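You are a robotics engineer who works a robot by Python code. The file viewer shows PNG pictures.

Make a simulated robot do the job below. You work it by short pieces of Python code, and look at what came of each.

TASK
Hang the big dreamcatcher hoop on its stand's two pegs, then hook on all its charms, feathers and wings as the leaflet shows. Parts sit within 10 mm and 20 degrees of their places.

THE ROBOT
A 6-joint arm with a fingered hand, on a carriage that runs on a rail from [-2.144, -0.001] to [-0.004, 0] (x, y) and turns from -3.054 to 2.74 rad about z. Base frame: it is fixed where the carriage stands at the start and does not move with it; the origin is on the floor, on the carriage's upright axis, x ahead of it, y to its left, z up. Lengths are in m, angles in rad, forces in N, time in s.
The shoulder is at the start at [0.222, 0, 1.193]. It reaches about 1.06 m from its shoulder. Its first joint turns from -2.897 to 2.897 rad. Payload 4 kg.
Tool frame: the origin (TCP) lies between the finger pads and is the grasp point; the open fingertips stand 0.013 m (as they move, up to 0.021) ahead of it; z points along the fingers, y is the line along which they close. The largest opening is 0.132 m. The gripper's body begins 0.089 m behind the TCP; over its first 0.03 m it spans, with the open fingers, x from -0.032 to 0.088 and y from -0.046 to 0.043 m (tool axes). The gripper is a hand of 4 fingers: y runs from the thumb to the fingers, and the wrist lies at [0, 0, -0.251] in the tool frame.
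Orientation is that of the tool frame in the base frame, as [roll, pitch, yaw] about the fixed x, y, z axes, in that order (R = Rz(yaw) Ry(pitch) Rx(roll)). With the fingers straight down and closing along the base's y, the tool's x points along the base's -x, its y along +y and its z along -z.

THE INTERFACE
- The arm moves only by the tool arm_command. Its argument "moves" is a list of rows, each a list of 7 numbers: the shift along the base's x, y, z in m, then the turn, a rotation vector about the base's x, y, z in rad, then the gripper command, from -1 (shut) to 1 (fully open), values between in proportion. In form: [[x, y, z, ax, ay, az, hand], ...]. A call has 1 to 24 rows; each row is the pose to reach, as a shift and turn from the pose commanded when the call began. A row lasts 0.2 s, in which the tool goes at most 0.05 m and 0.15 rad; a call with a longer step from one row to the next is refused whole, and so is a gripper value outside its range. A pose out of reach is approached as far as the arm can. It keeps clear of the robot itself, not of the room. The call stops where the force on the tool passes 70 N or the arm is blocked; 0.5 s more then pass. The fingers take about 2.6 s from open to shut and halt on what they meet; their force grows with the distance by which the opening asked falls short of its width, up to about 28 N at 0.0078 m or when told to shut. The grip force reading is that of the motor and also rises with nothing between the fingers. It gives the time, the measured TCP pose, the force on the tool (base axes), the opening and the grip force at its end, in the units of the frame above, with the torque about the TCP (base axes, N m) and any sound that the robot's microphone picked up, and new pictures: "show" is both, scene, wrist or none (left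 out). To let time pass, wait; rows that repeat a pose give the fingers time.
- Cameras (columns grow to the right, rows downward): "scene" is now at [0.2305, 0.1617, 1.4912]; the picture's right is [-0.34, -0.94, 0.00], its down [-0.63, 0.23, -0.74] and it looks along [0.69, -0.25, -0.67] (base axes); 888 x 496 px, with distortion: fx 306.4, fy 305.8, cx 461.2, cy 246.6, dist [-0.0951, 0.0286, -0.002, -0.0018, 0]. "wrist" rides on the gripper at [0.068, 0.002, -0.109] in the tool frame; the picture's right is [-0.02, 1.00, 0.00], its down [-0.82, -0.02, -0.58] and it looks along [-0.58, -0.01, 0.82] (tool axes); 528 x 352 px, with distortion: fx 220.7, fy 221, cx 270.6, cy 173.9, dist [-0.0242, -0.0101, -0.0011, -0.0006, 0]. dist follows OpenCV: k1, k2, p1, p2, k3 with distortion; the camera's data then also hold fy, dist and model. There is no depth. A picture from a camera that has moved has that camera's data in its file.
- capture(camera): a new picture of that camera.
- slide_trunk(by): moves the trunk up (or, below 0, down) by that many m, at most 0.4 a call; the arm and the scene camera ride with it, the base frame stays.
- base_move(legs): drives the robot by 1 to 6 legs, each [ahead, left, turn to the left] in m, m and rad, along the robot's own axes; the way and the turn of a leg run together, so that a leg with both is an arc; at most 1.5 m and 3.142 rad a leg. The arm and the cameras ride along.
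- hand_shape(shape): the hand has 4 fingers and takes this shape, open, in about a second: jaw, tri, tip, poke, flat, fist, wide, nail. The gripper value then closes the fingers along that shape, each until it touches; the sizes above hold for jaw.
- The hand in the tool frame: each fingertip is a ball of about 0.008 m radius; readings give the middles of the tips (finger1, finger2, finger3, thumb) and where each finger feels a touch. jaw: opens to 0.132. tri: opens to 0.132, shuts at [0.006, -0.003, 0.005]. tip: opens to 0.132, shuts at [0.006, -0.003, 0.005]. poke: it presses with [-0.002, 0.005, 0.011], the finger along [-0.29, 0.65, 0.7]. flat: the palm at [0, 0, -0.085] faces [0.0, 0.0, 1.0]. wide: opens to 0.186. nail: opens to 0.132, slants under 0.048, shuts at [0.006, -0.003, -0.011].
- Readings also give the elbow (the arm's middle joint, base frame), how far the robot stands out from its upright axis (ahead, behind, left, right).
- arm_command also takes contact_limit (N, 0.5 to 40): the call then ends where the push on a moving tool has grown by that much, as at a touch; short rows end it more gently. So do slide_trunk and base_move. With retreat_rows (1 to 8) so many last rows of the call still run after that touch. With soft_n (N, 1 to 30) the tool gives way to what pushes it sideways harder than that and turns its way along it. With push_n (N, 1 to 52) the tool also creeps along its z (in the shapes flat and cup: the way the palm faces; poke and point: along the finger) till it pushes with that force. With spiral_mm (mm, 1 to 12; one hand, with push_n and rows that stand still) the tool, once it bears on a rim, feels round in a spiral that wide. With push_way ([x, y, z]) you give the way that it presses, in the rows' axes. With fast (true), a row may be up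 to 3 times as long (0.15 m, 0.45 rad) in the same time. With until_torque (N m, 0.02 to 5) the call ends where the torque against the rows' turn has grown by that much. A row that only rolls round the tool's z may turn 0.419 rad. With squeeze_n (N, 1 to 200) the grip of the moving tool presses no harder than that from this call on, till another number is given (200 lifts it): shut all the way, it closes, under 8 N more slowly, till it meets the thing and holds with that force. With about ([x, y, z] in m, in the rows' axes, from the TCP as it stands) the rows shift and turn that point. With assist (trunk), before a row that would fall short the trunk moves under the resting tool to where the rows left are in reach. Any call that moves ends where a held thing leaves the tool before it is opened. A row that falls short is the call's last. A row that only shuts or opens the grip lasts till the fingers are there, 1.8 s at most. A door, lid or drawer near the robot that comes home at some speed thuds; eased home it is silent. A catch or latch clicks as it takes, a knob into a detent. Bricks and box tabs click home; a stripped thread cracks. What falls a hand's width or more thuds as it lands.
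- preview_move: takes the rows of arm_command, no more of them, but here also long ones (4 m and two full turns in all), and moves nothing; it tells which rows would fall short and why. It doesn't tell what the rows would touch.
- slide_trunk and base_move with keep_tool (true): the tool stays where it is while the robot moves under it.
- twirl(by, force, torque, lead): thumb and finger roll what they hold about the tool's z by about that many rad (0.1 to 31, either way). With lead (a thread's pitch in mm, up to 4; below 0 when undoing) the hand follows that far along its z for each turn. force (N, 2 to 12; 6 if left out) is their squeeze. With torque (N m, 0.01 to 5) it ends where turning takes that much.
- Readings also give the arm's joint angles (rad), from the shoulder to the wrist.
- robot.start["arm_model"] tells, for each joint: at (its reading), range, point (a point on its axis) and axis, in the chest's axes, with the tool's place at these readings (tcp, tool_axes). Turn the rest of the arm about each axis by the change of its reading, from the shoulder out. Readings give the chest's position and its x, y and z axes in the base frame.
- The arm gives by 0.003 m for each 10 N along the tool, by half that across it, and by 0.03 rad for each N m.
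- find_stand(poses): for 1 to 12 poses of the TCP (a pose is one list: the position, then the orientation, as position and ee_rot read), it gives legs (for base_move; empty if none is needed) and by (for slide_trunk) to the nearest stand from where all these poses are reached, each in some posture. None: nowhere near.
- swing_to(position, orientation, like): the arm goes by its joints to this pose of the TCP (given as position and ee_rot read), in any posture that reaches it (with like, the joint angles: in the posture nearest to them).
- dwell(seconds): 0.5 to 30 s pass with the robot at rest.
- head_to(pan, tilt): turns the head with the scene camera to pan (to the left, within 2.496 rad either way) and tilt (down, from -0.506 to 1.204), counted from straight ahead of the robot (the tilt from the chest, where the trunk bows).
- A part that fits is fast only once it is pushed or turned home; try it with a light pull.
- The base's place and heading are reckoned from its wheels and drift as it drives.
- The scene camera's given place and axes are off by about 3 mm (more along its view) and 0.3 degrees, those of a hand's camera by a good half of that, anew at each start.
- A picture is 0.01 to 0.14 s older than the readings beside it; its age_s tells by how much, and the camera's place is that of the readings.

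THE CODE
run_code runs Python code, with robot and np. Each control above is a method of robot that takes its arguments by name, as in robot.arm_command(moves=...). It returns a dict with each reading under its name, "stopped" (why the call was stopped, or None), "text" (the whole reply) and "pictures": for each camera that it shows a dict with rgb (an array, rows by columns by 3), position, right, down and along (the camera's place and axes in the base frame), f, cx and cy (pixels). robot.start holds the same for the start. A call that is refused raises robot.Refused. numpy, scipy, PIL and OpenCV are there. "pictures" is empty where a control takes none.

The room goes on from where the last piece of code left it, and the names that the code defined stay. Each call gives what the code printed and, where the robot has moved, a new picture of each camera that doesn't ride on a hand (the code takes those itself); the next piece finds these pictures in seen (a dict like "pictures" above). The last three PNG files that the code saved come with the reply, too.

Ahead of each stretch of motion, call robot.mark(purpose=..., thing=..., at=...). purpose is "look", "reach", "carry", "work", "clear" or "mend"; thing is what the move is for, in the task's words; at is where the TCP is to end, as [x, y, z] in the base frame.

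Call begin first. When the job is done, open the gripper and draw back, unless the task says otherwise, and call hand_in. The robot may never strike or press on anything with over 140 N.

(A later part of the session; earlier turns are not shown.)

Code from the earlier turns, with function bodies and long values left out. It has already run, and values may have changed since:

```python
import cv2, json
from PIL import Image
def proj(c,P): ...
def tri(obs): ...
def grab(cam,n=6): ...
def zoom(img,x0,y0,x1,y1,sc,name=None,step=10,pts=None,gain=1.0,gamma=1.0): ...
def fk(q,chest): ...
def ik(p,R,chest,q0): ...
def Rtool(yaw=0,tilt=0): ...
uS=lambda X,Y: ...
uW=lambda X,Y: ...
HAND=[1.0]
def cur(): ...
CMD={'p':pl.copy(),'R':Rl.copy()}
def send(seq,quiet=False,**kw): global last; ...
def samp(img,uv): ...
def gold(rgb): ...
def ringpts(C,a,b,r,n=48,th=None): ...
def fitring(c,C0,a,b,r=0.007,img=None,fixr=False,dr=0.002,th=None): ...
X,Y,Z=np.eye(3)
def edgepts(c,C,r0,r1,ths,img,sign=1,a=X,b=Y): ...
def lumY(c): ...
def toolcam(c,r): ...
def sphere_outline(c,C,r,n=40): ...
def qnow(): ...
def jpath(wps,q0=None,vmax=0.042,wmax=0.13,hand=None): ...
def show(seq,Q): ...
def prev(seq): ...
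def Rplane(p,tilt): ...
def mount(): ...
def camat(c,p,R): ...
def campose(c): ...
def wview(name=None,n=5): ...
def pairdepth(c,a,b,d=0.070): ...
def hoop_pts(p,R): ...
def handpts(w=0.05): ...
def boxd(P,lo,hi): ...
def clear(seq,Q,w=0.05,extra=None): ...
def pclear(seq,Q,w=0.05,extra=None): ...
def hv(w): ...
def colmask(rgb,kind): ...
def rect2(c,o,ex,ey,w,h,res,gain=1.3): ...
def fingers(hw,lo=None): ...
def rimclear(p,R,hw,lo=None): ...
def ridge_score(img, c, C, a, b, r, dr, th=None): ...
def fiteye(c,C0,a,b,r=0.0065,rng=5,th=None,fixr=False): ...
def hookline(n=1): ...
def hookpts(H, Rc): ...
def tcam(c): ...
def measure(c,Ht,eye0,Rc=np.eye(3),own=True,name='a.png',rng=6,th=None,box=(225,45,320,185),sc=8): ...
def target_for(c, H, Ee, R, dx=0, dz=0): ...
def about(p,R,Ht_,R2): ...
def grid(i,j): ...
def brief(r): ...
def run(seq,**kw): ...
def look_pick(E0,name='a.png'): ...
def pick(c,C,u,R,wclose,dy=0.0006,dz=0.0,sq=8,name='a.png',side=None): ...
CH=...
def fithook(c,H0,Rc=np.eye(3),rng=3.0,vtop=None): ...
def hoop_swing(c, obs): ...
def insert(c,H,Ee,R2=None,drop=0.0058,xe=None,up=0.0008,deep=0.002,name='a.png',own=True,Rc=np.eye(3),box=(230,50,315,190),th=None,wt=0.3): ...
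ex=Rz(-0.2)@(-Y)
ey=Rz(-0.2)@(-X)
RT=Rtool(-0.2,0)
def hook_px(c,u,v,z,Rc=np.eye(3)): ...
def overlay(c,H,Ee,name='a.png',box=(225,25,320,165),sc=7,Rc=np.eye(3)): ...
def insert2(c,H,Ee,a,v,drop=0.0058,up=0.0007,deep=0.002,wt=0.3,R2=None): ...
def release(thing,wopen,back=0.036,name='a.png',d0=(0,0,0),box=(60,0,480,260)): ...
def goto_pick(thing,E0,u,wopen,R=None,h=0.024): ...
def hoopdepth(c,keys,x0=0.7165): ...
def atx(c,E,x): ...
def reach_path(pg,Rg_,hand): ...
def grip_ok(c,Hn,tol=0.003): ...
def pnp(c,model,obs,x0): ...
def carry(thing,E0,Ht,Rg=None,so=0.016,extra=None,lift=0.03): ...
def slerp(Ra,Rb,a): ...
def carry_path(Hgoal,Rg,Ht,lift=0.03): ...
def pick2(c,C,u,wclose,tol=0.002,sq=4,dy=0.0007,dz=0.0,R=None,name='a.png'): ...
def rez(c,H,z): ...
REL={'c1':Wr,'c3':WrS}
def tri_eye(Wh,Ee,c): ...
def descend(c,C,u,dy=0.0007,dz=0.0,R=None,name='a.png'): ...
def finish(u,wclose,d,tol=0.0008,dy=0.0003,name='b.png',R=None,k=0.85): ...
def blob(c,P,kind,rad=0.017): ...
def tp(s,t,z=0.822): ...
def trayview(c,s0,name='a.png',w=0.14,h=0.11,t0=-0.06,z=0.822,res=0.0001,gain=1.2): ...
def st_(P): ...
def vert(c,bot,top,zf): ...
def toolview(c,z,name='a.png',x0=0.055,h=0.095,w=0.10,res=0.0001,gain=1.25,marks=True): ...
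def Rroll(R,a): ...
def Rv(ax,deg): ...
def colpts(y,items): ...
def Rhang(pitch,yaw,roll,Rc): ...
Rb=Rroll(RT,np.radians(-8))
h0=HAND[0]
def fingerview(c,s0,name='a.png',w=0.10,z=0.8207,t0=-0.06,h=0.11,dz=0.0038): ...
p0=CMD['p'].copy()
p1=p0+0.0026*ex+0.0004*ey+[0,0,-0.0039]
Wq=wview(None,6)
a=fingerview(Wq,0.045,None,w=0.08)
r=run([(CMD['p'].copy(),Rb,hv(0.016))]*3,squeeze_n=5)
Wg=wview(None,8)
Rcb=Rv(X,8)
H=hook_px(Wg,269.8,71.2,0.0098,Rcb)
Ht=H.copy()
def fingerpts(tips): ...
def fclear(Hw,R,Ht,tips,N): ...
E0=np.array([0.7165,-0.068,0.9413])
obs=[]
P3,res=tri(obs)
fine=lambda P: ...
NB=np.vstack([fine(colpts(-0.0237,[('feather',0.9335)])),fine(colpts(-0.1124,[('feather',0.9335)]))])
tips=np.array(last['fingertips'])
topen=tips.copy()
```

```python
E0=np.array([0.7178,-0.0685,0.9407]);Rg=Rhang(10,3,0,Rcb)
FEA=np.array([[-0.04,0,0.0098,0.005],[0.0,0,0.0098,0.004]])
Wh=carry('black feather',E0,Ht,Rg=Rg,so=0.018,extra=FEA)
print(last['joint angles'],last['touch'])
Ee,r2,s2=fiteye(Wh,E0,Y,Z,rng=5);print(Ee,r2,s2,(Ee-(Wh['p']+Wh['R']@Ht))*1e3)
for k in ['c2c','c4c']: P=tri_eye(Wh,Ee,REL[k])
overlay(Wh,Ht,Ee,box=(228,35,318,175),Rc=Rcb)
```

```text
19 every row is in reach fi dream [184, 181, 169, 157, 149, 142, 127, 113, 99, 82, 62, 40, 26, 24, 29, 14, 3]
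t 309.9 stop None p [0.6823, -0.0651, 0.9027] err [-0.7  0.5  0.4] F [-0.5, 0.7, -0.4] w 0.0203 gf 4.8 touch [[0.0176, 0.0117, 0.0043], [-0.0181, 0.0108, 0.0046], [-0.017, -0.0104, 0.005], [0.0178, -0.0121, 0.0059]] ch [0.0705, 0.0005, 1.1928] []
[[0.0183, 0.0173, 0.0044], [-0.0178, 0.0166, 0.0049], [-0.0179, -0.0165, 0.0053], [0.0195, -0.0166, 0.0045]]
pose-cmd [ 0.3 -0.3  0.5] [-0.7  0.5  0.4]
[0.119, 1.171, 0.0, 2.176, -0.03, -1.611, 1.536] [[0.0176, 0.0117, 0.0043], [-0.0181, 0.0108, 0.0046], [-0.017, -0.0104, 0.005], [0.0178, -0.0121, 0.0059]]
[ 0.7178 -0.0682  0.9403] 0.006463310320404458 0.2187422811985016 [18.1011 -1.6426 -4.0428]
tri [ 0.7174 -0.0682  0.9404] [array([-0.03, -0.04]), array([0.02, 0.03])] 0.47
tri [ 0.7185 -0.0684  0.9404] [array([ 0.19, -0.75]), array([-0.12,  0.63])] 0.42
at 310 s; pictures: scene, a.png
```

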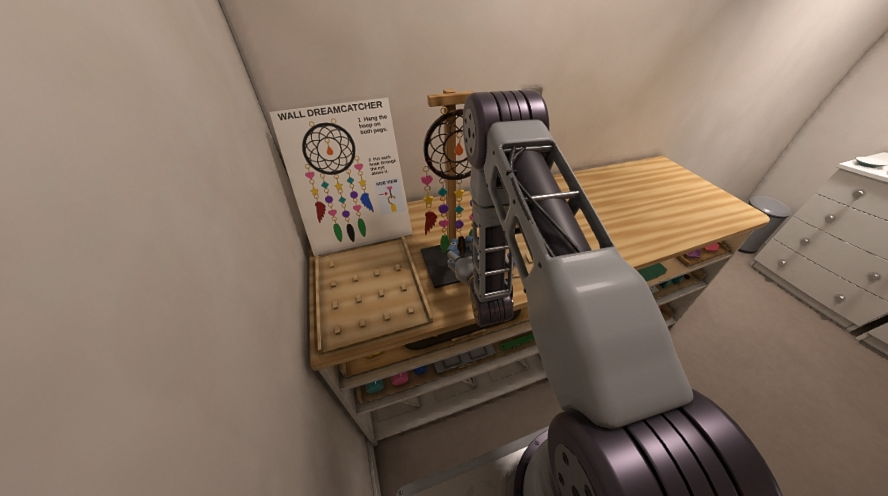

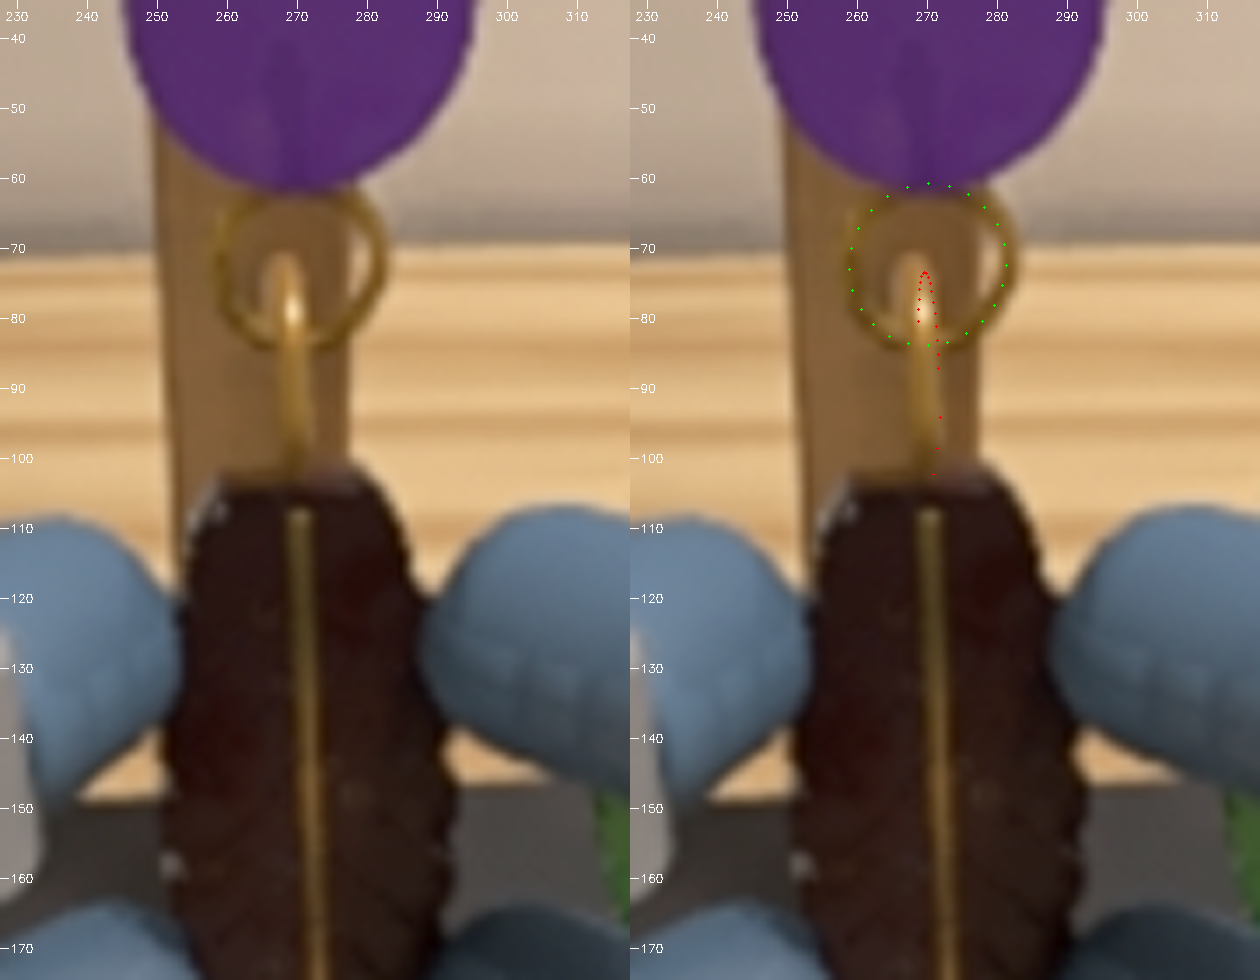

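```python
H=hook_px(Wh,268.3,70.8,0.0098,Rcb);print(H)
Ee=atx(Wh,Ee,0.718);F_=Rg@Rcb
Wi=insert2(Wh,H,Ee,F_[:,2],F_[:,0],drop=0.0058,up=0.0005,deep=0.0015,R2=Rhang(7.5,2,0,Rcb))
E2,r2,s2=fiteye(Wi,Ee,Y,Z,rng=4);print(E2,r2,s2,(E2-(Wi['p']+Wi['R']@H))*1e3)
overlay(Wi,H,E2,box=(228,25,318,165),Rc=Rcb)
```

```text
[0.044  0.0001 0.0098]
t 312.0 stop None p [0.7033, -0.0672, 0.8919] err [-0.   0.1 -0. ] F [-0.1, -0.2, 0.1] w 0.0203 gf 5.0 touch [[0.0186, 0.0113, 0.0046], [-0.0184, 0.0114, 0.0043], [-0.0167, -0.0097, 0.0052], [0.0176, -0.0122, 0.0066]] ch [0.0705, 0.0005, 1.1929] []
[ 0.718  -0.0668  0.94  ] 0.006356673269920251 0.4400894045829773 [-0.2265  1.1671  5.705 ]
at 312 s; pictures: scene, a.png
```

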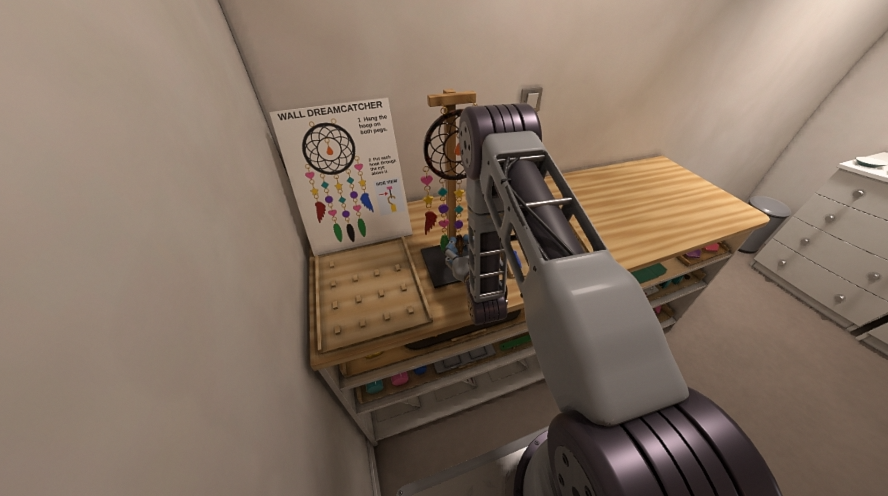

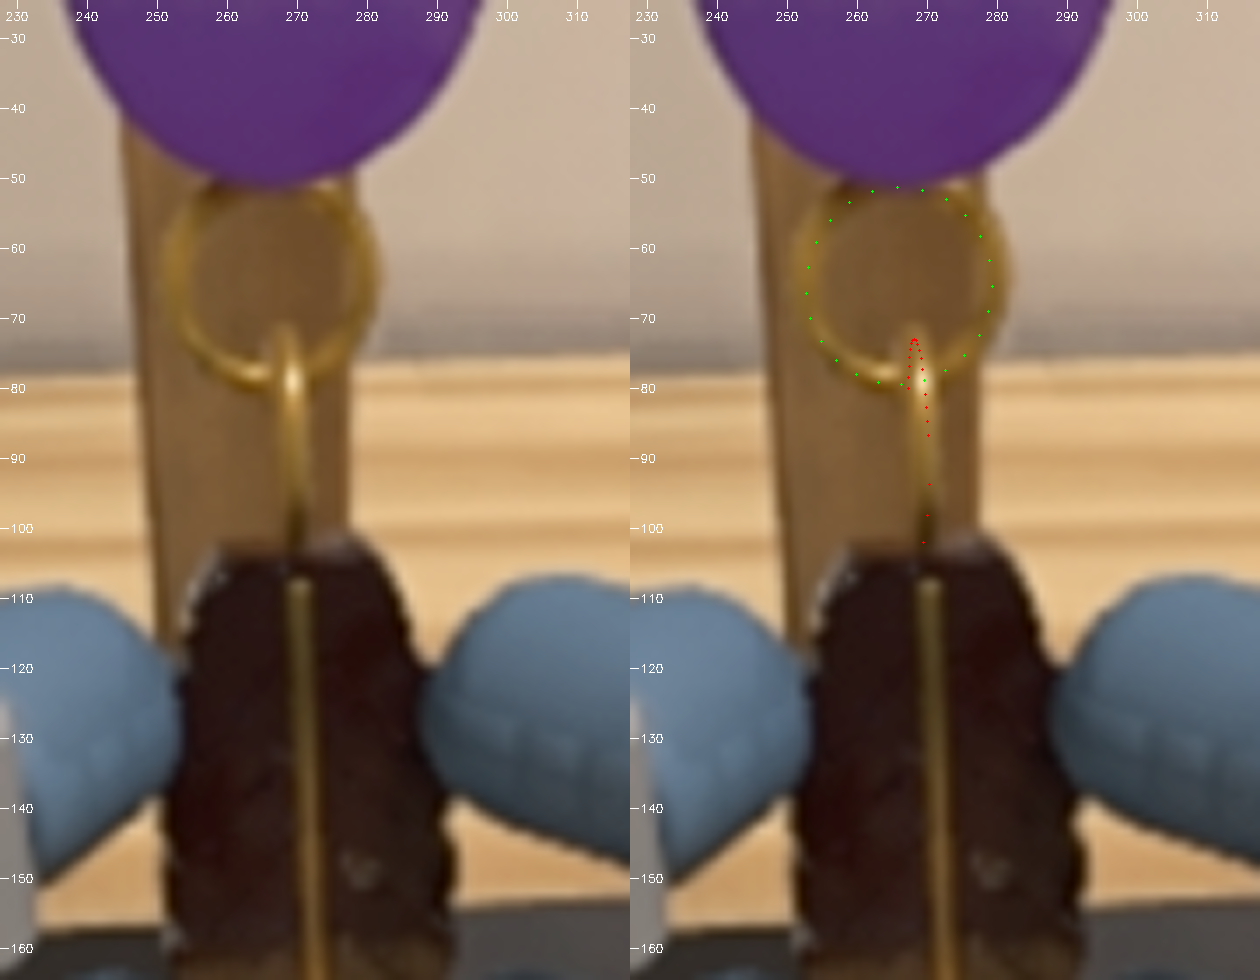

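```python
Wi=wview(None,16)
zoom(Wi['rgb'],245,45,295,110,14,'a.png',5,gamma=0.9,gain=1.2)
for nm,c in[('standoff',Wh),('now',Wi)]:
    C,sz=blob(c,np.array([0.718,-0.0675,0.9605]),'purple');print(nm,C,sz)
    print(fiteye(c,E2,Y,Z,rng=3))
```

```text
standoff [ 0.718  -0.0685  0.9598] [0.     0.0257 0.0265]
(array([ 0.718 , -0.0682,  0.9402]), np.float64(0.006470516746219325), np.float64(0.21851782500743866))
now [ 0.718  -0.0677  0.9563] [0.     0.0262 0.0195]
(array([ 0.718 , -0.0668,  0.94  ]), np.float64(0.0063531537613824695), np.float64(0.4385574758052826))
at 312 s; pictures: a.png
```

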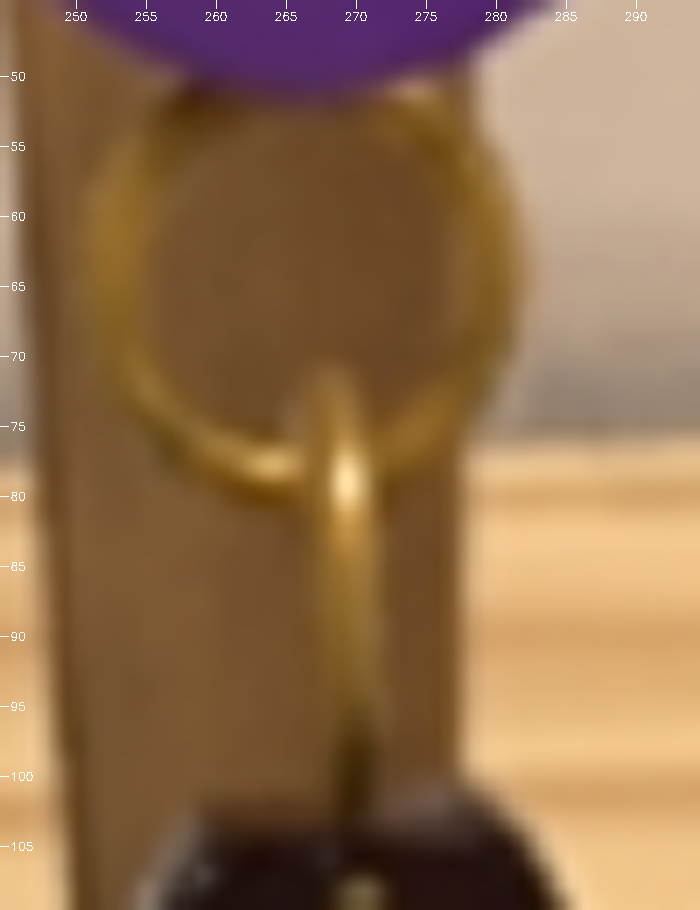

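```python
Wr=release('black feather',0.0255,back=0.04,name='b.png',d0=(-0.5,0,-0.4));REL['c3d']=Wr
print(last.get('touch'))
```

```text
t 314.1 stop None p [0.6639, -0.0631, 0.8937] err [ 1.   2.1 -0.4] F [-0.7, 0.3, -0.4] w 0.0252 gf 0.1 touch None ch [0.0705, 0.0005, 1.1928] []
None
at 314 s; pictures: scene, b.png
```

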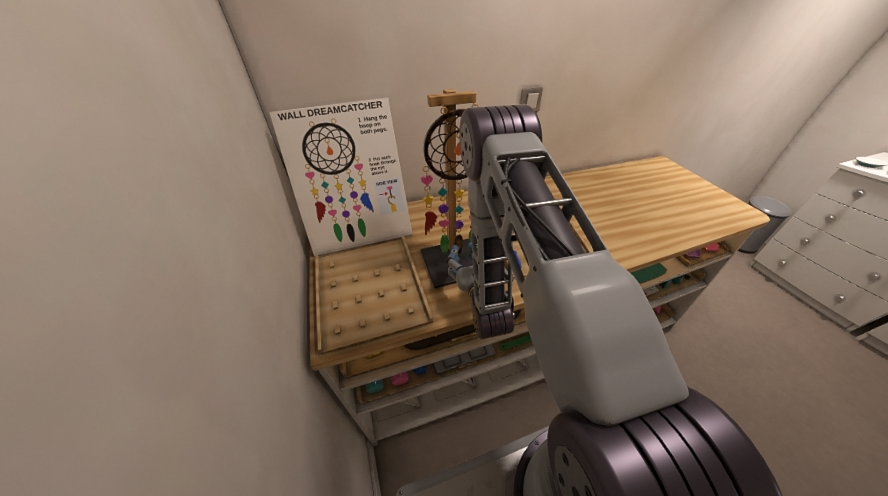

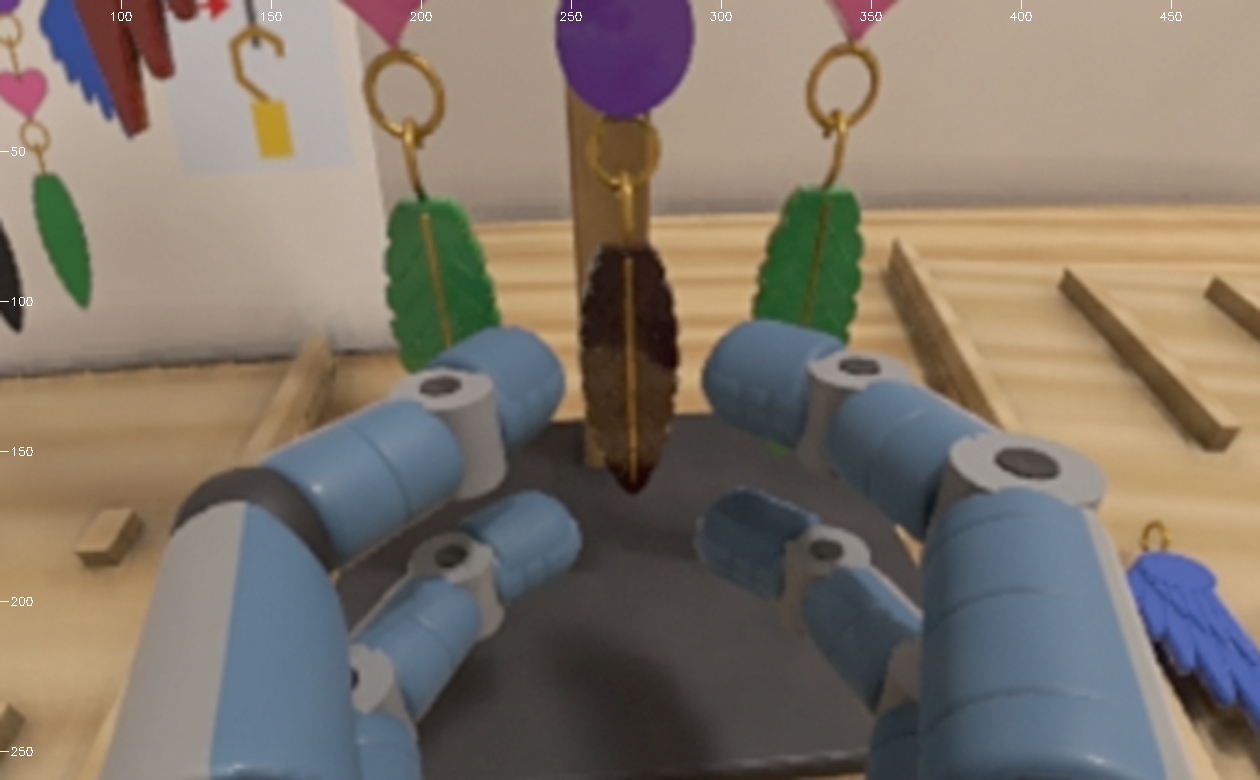

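```python
Rw=Rroll(Rtool(-0.2,np.radians(21)),np.radians(8))
PINL=np.array([-0.018,0.0006,0.0088])  # rear pair's middle, in the camera's (visual) frame
pinw=tp(-0.1796+0.0032,0.0313,0.8207-0.0018)
pg=pinw-Rw@PINL
Fw=RT@Rv(Z,4.5);Rcl=Rw.T@Fw
Hw0=tp(-0.1796+0.0015,-0.0465,0.8182);Ht=Rw.T@(Hw0-pg);print('Ht',Ht)
tips=np.array([[0.018,0.016,0.005],[-0.018,0.016,0.005],[-0.018,-0.016,0.005],[0.018,-0.016,0.005]])
for f in tips: print(st_(pg+Rw@(f+[0,0.0006,0.0038]))-[-179.6,0,820.7])
E5=np.array([0.718,-0.152,1.043]);obs=[]
for k in ['c5','c4','c3b','c1b']:
    Eo,ro,so_=fiteye(REL[k],E5,Y,Z,rng=4);print(k,Eo,round(ro,4),round(so_,2))
    if so_>0.35 and k!='c1b': obs.append((REL[k],*proj(REL[k],Eo)[0]))
print(tri(obs))
for pyr in[(21,0,0),(15,0,0),(10,0,0),(5,0,0),(0,0,0),(10,-4,0)]:
    R=Rhang(*pyr,Rcl);p=E5-[0,0,0.0065]-R@Ht;q,e=ik(p,R,CH,[0.3,0.9,0,2.2,-0.3,-1.5,1.57]);print(pyr,p,R[:,2].round(2),np.round(q,2),round(e,4),fk(q,CH)[2][5])
seq,Q=reach_path(pg+[0,0,0.017],Rw,hv(0.017));print(len(seq),prev(seq)[:40]);pclear(seq,Q,0.017);print(np.round(Q[-1],2))
```

```text
Ht [0.0544 0.0029 0.0373]
[19.  -3.1  9. ]
[19.  30.5 -3.9]
[-12.6  32.1   0.3]
[-12.6  -1.5  13.2]
c5 [ 0.718  -0.1519  1.0423] 0.0063 0.31
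c4 [ 0.718 -0.151  1.042] 0.0066 0.64
c3b [ 0.718  -0.1503  1.0417] 0.0066 0.77
c1b [ 0.718  -0.1521  1.0414] 0.0068 0.62
(array([ 0.7208, -0.1518,  1.0414]), [array([0.02, 0.09]), array([-0.01, -0.1 ])])
(21, 0, 0) [ 0.6808 -0.1594  0.9825] [ 0.99  0.17 -0.01] [ 0.51  1.07  0.    2.12 -0.68 -1.59  1.47] 0.0 [ 0.433  -0.2013  0.9852]
(15, 0, 0) [ 0.6867 -0.1594  0.9789] [0.98 0.17 0.09] [ 0.5   1.14  0.    2.06 -0.67 -1.71  1.45] 0.0 [ 0.44   -0.2013  0.9557]
(10, 0, 0) [ 0.6918 -0.1594  0.9764] [0.97 0.17 0.18] [ 0.49  1.2   0.    2.   -0.67 -1.79  1.43] 0.0 [ 0.4481 -0.2013  0.9318]
(5, 0, 0) [ 0.6971 -0.1594  0.9743] [0.95 0.17 0.26] [ 0.48  1.26  0.    1.93 -0.66 -1.87  1.42] 0.0 [ 0.4582 -0.2013  0.9087]
(0, 0, 0) [ 0.7026 -0.1594  0.9727] [0.92 0.17 0.34] [ 0.47  1.31  0.    1.86 -0.65 -1.95  1.41] 0.0 [ 0.4703 -0.2013  0.8865]
(10, -4, 0) [ 0.6913 -0.1575  0.9764] [0.98 0.1  0.18] [ 0.45  1.2   0.    2.03 -0.56 -1.82  1.42] 0.0 [ 0.4453 -0.1823  0.9318]
17 every row is in reach
fingertips at the 
   dream [31, 37, 31, 23, 20, 26, 40, 58, 78, 84, 89, 91, 89, 86, 76, 61, 59]
   table [41, 41, 44, 54, 61, 58, 43, 28, 17, 11, 8, 9, 13, 18, 26, 18, 2]
[0.49 0.93 0.   1.83 1.27 0.25 0.03]
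at 314 s; pictures: scene
```

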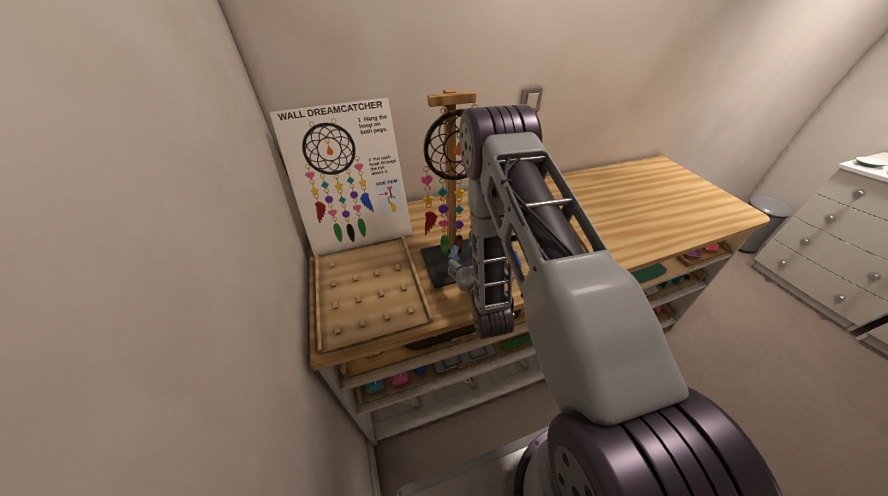

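```python
print(prev(seq))
for tl in(25,27,29,32):
    Rw=Rroll(Rtool(-0.2,np.radians(tl)),np.radians(8));pg=pinw-Rw@PINL;Rcl=Rw.T@Fw;Ht=Rw.T@(Hw0-pg)
    for dz in(0,0.02,0.05):
        q,e=ik(pg+[0,0,dz],Rw,CH,[0.49,0.93,0,1.83,-1.2,-0.3,2.5]);print(tl,dz,np.round(q,2),round(e,4))
    for pyr in[(17,0,0),(10,-3,0)]:
        R=Rhang(*pyr,Rcl);p=E5-[0,0,0.0065]-R@Ht;q,e=ik(p,R,CH,[0.3,0.9,0,2.2,-0.3,-1.5,1.57]);print('    hang',pyr,np.round(q,2),round(e,4),Ht)
```

```text
every row is in reach
fingertips at the last pose, as now bent (base frame): [[0.659, -0.261, 0.85], [0.626, -0.254, 0.837], [0.632, -0.214, 0.843], [0.666, -0.221, 0.856]]
25 0 [ 0.5   0.96  0.    1.86 -1.35 -0.27  2.63] 0.0
25 0.02 [ 0.5   0.91  0.    1.88 -1.45 -0.26  2.74] 0.0
25 0.05 [ 0.5   0.85  0.    1.9  -1.62 -0.26  2.91] 0.0
    hang (17, 0, 0) [ 0.5   1.16  0.    2.05 -0.68 -1.75  1.43] 0.0 [0.0522 0.0036 0.0422]
    hang (10, -3, 0) [ 0.46  1.24  0.    1.98 -0.6  -1.89  1.41] 0.0 [0.0522 0.0036 0.0422]
27 0 [ 0.5   0.96  0.    1.89 -1.18 -0.29  2.45] 0.0
27 0.02 [ 0.5   0.91  0.    1.9  -1.26 -0.28  2.54] 0.0
27 0.05 [ 0.5   0.85  0.    1.92 -1.42 -0.27  2.7 ] 0.0
    hang (17, 0, 0) [ 0.51  1.18  0.    2.03 -0.69 -1.79  1.43] 0.0 [0.051  0.0039 0.0446]
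    hang (10, -3, 0) [ 0.46  1.26  0.    1.96 -0.61 -1.92  1.4 ] 0.0 [0.051  0.0039 0.0446]
29 0 [ 0.51  0.96  0.    1.91 -1.04 -0.33  2.3 ] 0.0
29 0.02 [ 0.51  0.91  0.    1.92 -1.11 -0.32  2.38] 0.0
29 0.05 [ 0.51  0.85  0.    1.94 -1.24 -0.3   2.52] 0.0
    hang (17, 0, 0) [ 0.51  1.2   0.    2.01 -0.7  -1.82  1.42] 0.0 [0.0497 0.0043 0.047 ]
    hang (10, -3, 0) [ 0.46  1.28  0.    1.94 -0.61 -1.95  1.39] 0.0 [0.0497 0.0043 0.047 ]
32 0 [ 0.52  0.96  0.    1.94 -0.88 -0.39  2.13] 0.0
32 0.02 [ 0.52  0.92  0.    1.96 -0.94 -0.38  2.19] 0.0
32 0.05 [ 0.52  0.85  0.    1.98 -1.04 -0.35  2.3 ] 0.0
    hang (17, 0, 0) [ 0.5   1.24  0.    1.98 -0.71 -1.88  1.41] 0.0 [0.0476 0.0047 0.0505]
    hang (10, -3, 0) [ 0.46  1.31  0.    1.9  -0.62 -2.    1.38] 0.0 [0.0476 0.0047 0.0505]
at 314 s; pictures: scene
```

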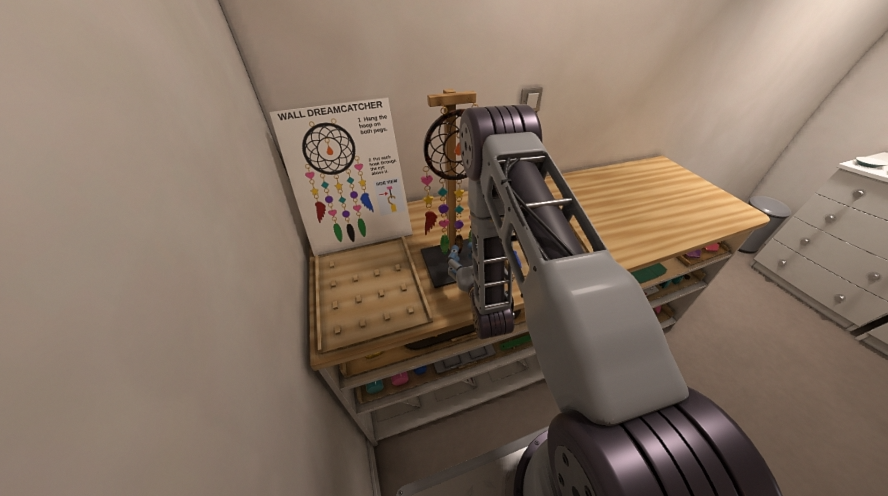

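```python
Rw=Rroll(Rtool(-0.2,np.radians(26)),np.radians(8));pg=pinw-Rw@PINL
ph=pg+[0,0,0.017];R0=CMD['R'].copy();hh=hv(0.0175)
robot.mark(purpose='reach',thing='blue wing',at=pg.tolist())
g=[0.5,0.92,0,1.88,-1.3,-0.28,2.6]
seq,Q=jpath([(np.array([0.645,-0.105,0.896]),slerp(R0,Rw,0.2),None,hh),(np.array([0.632,-0.195,0.888]),slerp(R0,Rw,0.66),[0.4,0.9,0,2.0,-0.5,-0.7,1.8],hh),(ph+[-0.002,0.003,0.016],slerp(R0,Rw,0.96),g,hh),(ph,Rw,g,hh)])
t=prev(seq);print(len(seq),t[:30]);pclear(seq,Q,0.02);print(np.round(Q[::3],2))
cc=clear(seq,Q,0.02);assert t.startswith('every') and cc['dream'].min()>0.01 and cc['table'][:-1].min()>0.004
run(seq);print(last['joint angles'])
Wp=wview('Wbl',10);print((Wp['p_cam']-Wp['p_cmd'])*1e3,(Wp['p_read']-Wp['p_cmd'])*1e3);_=fingerview(Wp,-0.1796,w=0.09,h=0.125)
Image.fromarray(cv2.resize(Wp['rgb'],None,fx=2.5,fy=2.5,interpolation=cv2.INTER_CUBIC)).save('b.png')
```

```text
12 every row is in reach
fingerti
   dream [33, 42, 40, 37, 39, 46, 56, 59, 60, 62, 63, 63]
   table [42, 42, 44, 48, 49, 42, 26, 17, 15, 16, 12, 2]
[[ 0.15  1.19  0.    2.23 -0.04 -1.67  1.55]
 [ 0.36  0.97  0.    2.25 -0.26 -1.15  1.59]
 [ 0.47  0.87  0.    2.14 -0.56 -0.62  1.82]
 [ 0.5   0.88  0.    1.96 -1.1  -0.32  2.38]]
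t 317.0 stop None p [0.6412, -0.2379, 0.8527] err [-1.1  0.1  1. ] F [0.6, -1.0, 0.9] w 0.0177 gf 0.1 touch None ch [0.0705, 0.0004, 1.1929] []
[0.499, 0.918, 0.0, 1.894, -1.304, -0.276, 2.583]
[-0.935  -0.3947  0.2342] [-1.1199  0.0638  1.0019]
  tip s,t,h 19.6 -1.3 30.0
  tip s,t,h 20.0 31.3 13.4
  tip s,t,h -12.1 32.4 17.4
  tip s,t,h -14.3 -0.3 34.6
at 317 s; pictures: scene, a.png, b.png
```

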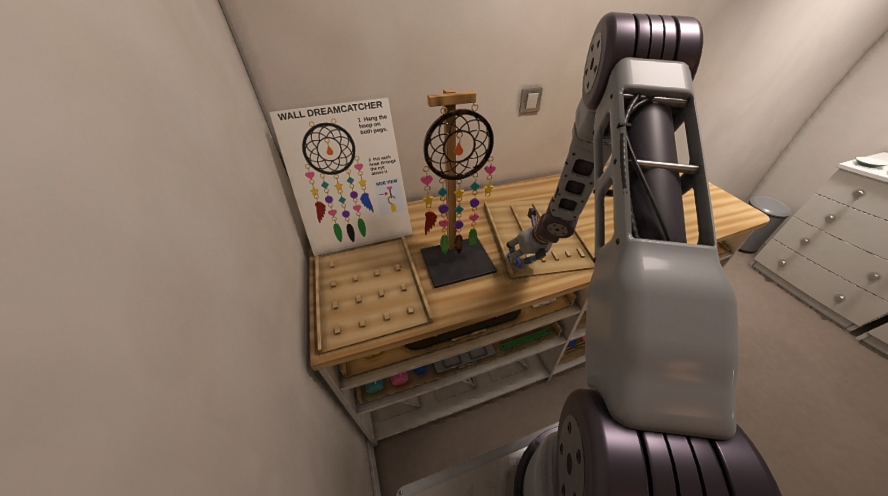

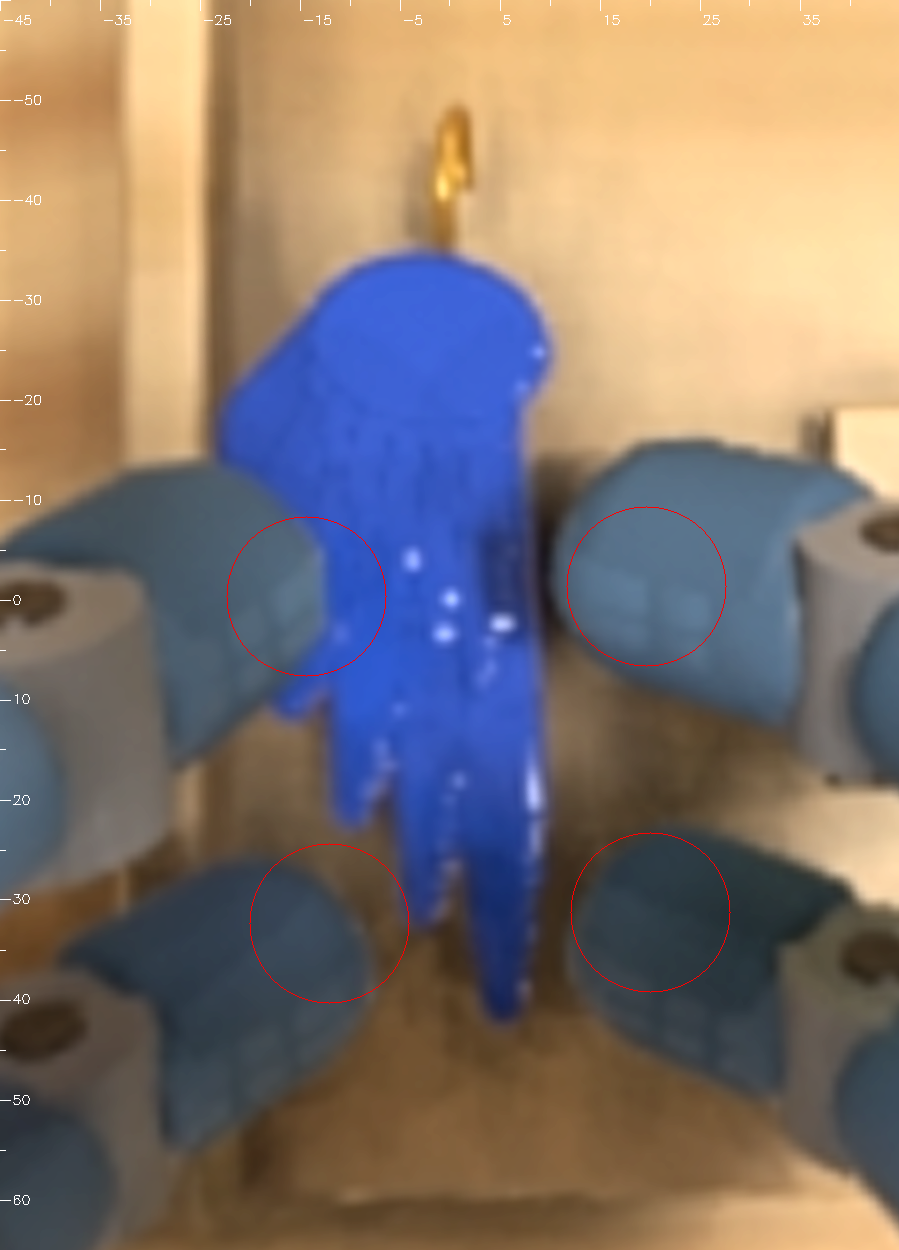

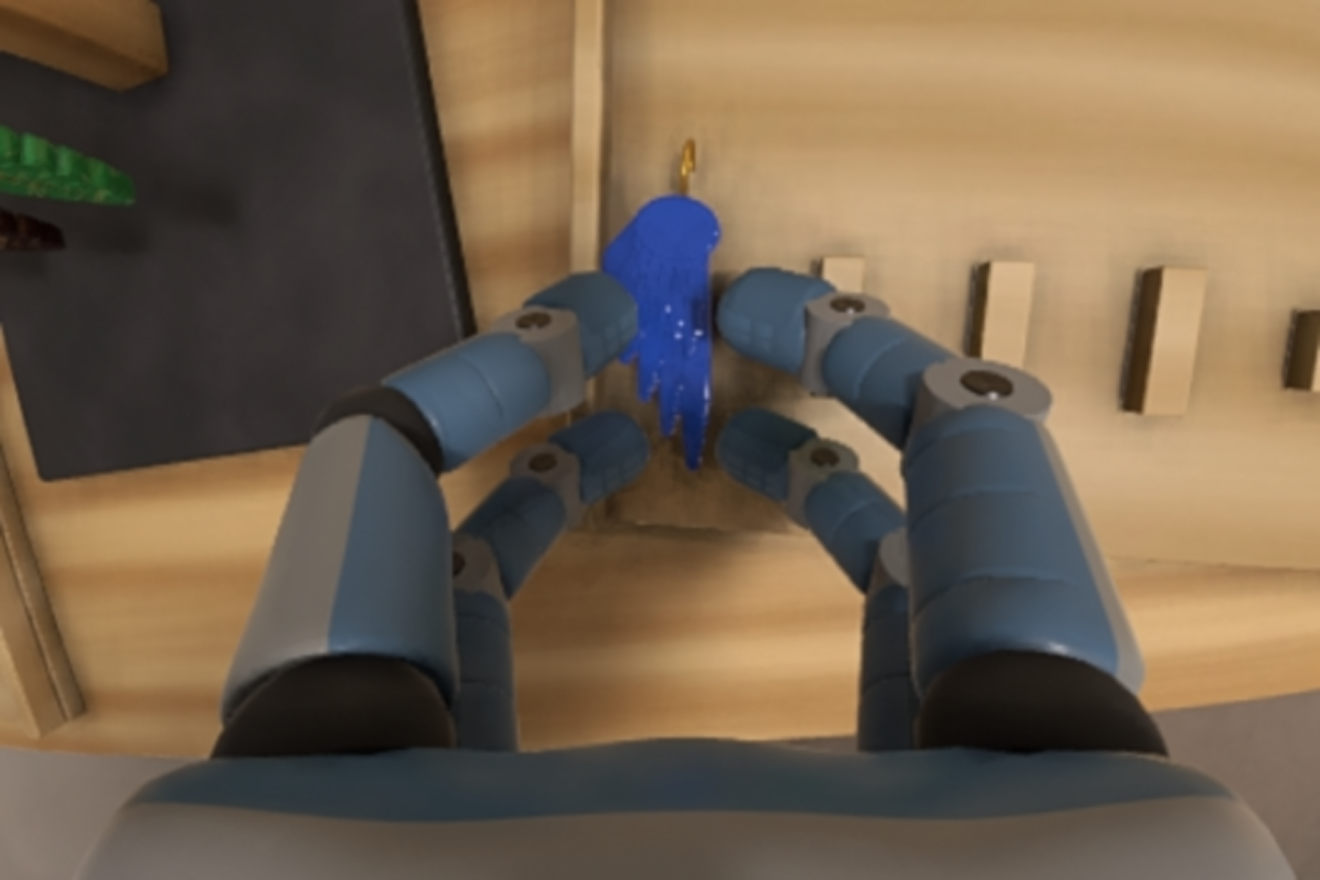

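```python
h0=HAND[0];p0=CMD['p'].copy()
p1=Wp['p']-0.0015*ex-0.0016*ey+[0,0,-0.0126]-0.3*(Wp['p']-Wp['p_cmd'])
run([(p0+(p1-p0)*[0.8,0.8,0.45],Rw,h0),(p1+[0,0,0.002],Rw,h0),(p1,Rw,h0),(p1,Rw,h0)])
Wq=wview(None,8);print((Wq['p_cam']-Wq['p_cmd'])*1e3,(Wq['p_read']-Wq['p_cmd'])*1e3);_=fingerview(Wq,-0.1796,w=0.09,h=0.125)
```

```text
t 317.9 stop None p [0.6428, -0.2365, 0.8404] err [-0.7  0.4  0.9] F [-0.3, 0.3, 0.9] w 0.0177 gf 0.0 touch None ch [0.0706, 0.0004, 1.1928] []
[-0.2885 -0.3779 -0.6947] [-0.6668  0.4274  0.8692]
  tip s,t,h 18.1 -2.7 17.3
  tip s,t,h 18.5 29.9 0.7
  tip s,t,h -13.7 30.9 4.7
  tip s,t,h -15.8 -1.7 21.9
at 318 s; pictures: scene, a.png
```

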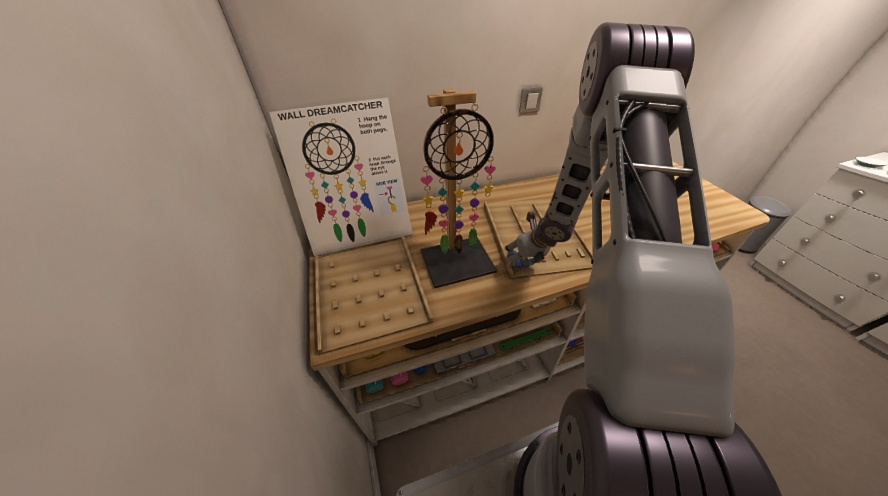

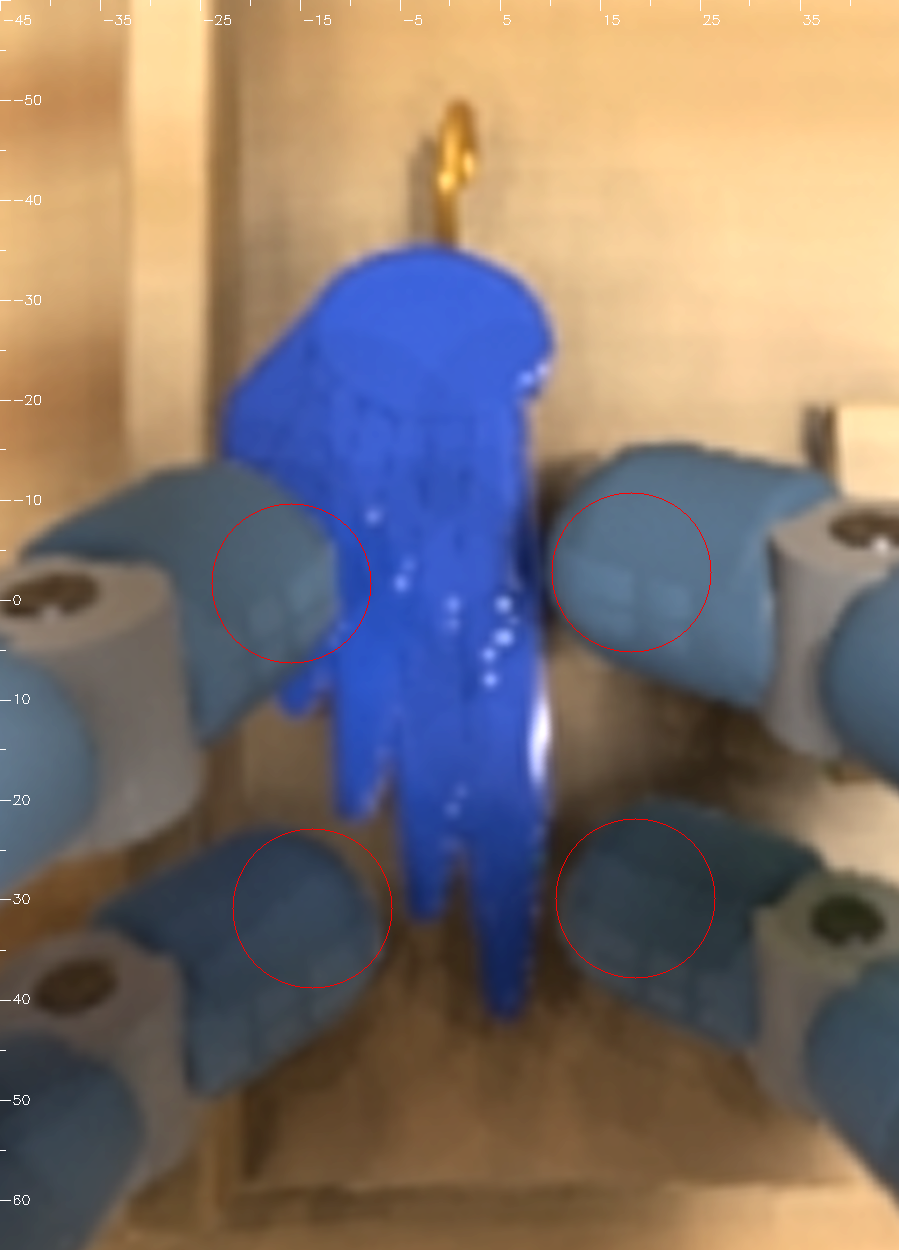

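```python
p0=CMD['p'].copy();p1=p0-0.0011*ey+0.0002*ex+[0,0,-0.0047]
run([(p0+(p1-p0)*[0.5,0.5,0.55],Rw,h0),(p1,Rw,h0),(p1,Rw,h0)])
Wq=wview(None,6);a=fingerview(Wq,-0.1796,None,w=0.07,h=0.115)
lf=st_(Wq['p']+Wq['R']@(np.array(Wq['read']['fingertips'][2])+[0,0.0006,0.0038]));print(lf)
Image.fromarray(a).save('a.png')
```

```text
t 318.6 stop None p [0.6442, -0.2366, 0.8347] err [-0.3  0.7 -0.1] F [-0.3, 0.6, -0.1] w 0.0177 gf 0.1 touch None ch [0.0706, 0.0005, 1.1928] []
  tip s,t,h 17.8 -3.8 12.3
  tip s,t,h 18.2 28.7 -4.4
  tip s,t,h -13.9 29.8 -0.3
  tip s,t,h -16.1 -2.8 16.9
[-193.5   29.8  820.4]
at 319 s; pictures: scene, a.png
```

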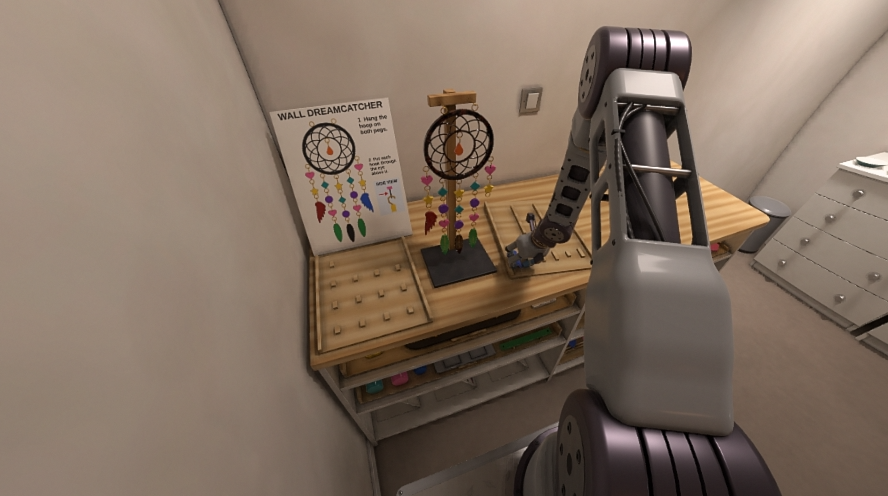

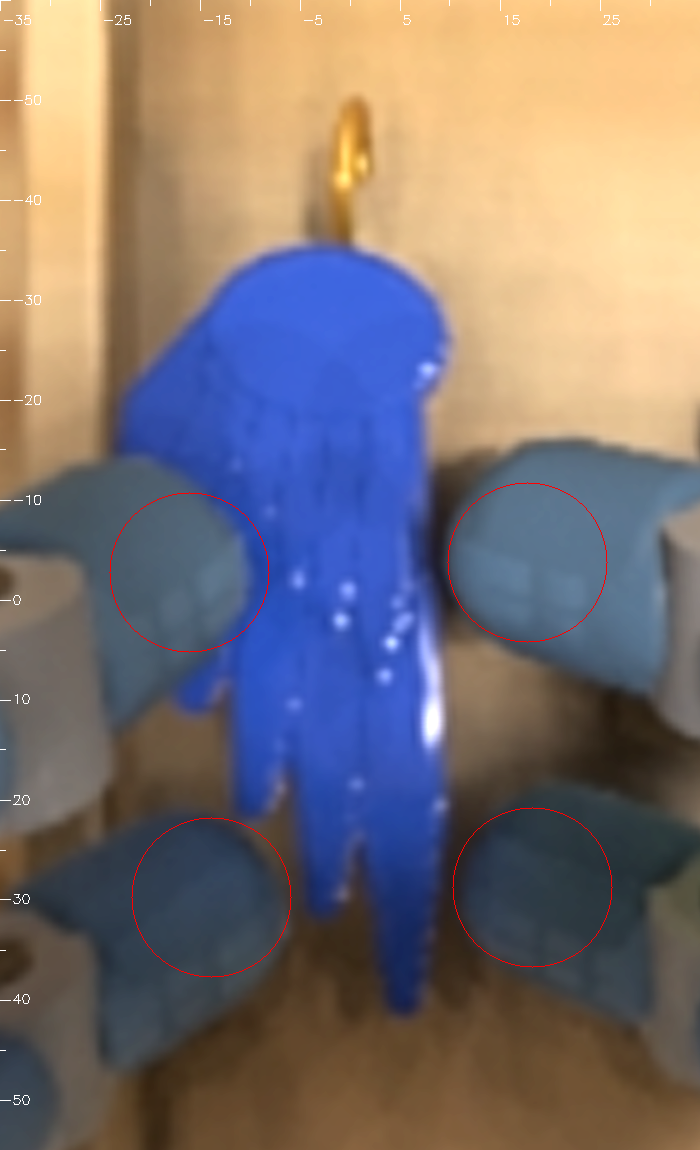

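```python
r=run([(CMD['p'].copy(),Rw,hv(0.005))]*3,squeeze_n=5);print(r['fingertips'])
Wg=wview(None,8);_=fingerview(Wg,-0.1796,w=0.07,h=0.115)
```

```text
t 320.1 stop None p [0.6442, -0.2367, 0.8348] err [-0.3  0.6 -0. ] F [0.3, 0.0, 1.0] w 0.0027 gf 0.1 touch None ch [0.0705, 0.0005, 1.1928] []
[[0.0177, 0.0095, 0.005], [-0.0182, 0.0094, 0.0047], [-0.018, -0.0104, 0.0051], [0.019, -0.0098, 0.0063]]
  tip s,t,h 11.2 -3.0 12.8
  tip s,t,h 11.2 29.3 -2.9
  tip s,t,h -8.4 30.2 -0.7
  tip s,t,h -8.1 -3.5 14.6
at 320 s; pictures: scene, a.png
```

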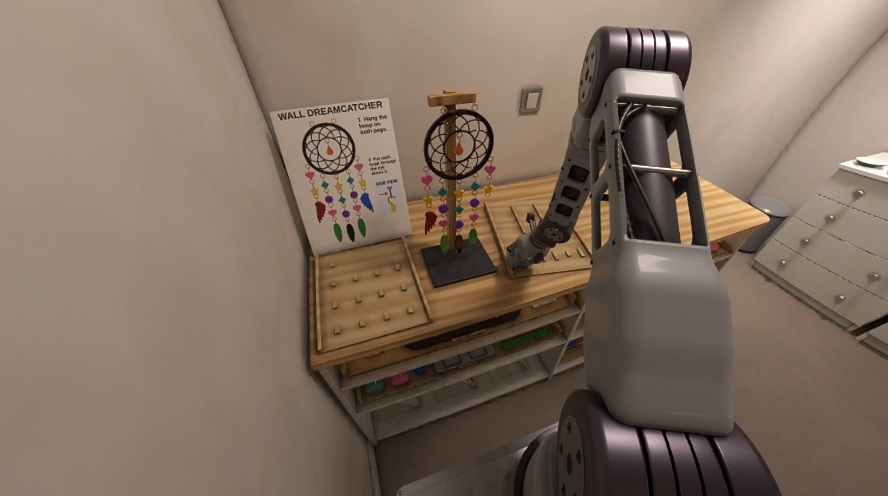

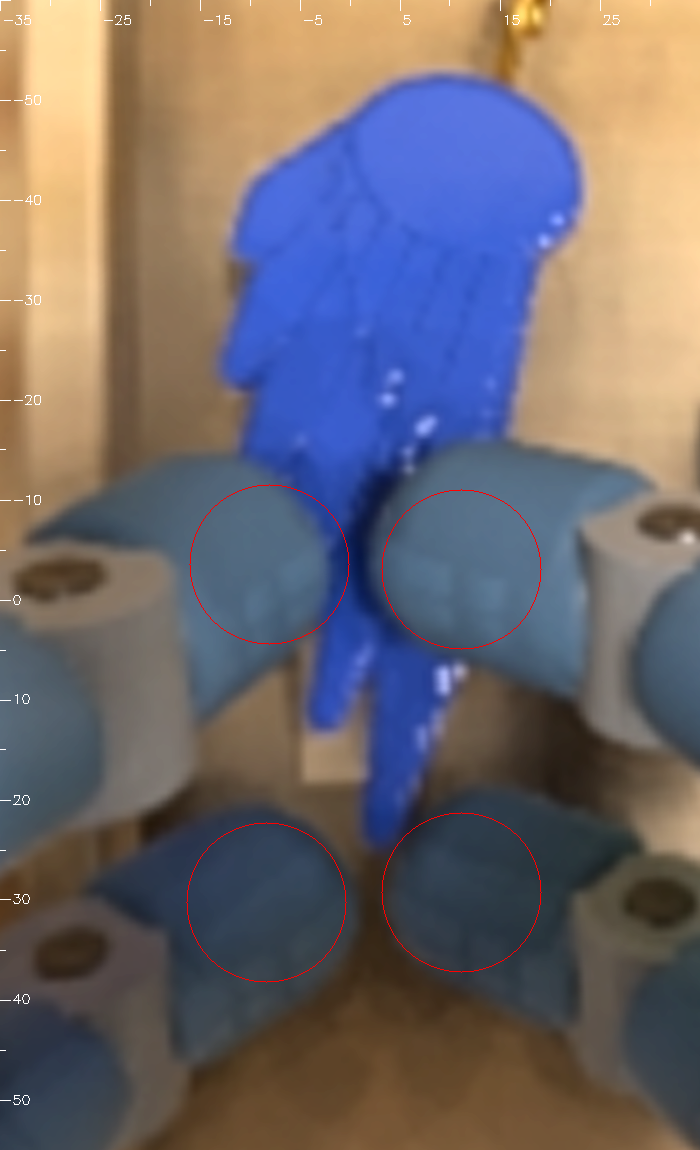

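```python
Wg=wview('Wbl2',12)
zoom(Wg['rgb'],200,10,350,200,6,'a.png',10,gamma=0.85)
c=grab('scene',16);Sg=c;zoom(c['rgb'],492,228,542,278,20,'b.png',5,gamma=0.8)
_=fingerview(Wg,-0.1796,'c.png',w=0.09,h=0.125,t0=-0.08)
```

```text
tip s,t,h 11.2 -3.0 12.8
  tip s,t,h 11.2 29.3 -2.9
  tip s,t,h -8.4 30.2 -0.7
  tip s,t,h -8.1 -3.5 14.6
at 320 s; pictures: a.png, b.png, c.png
```

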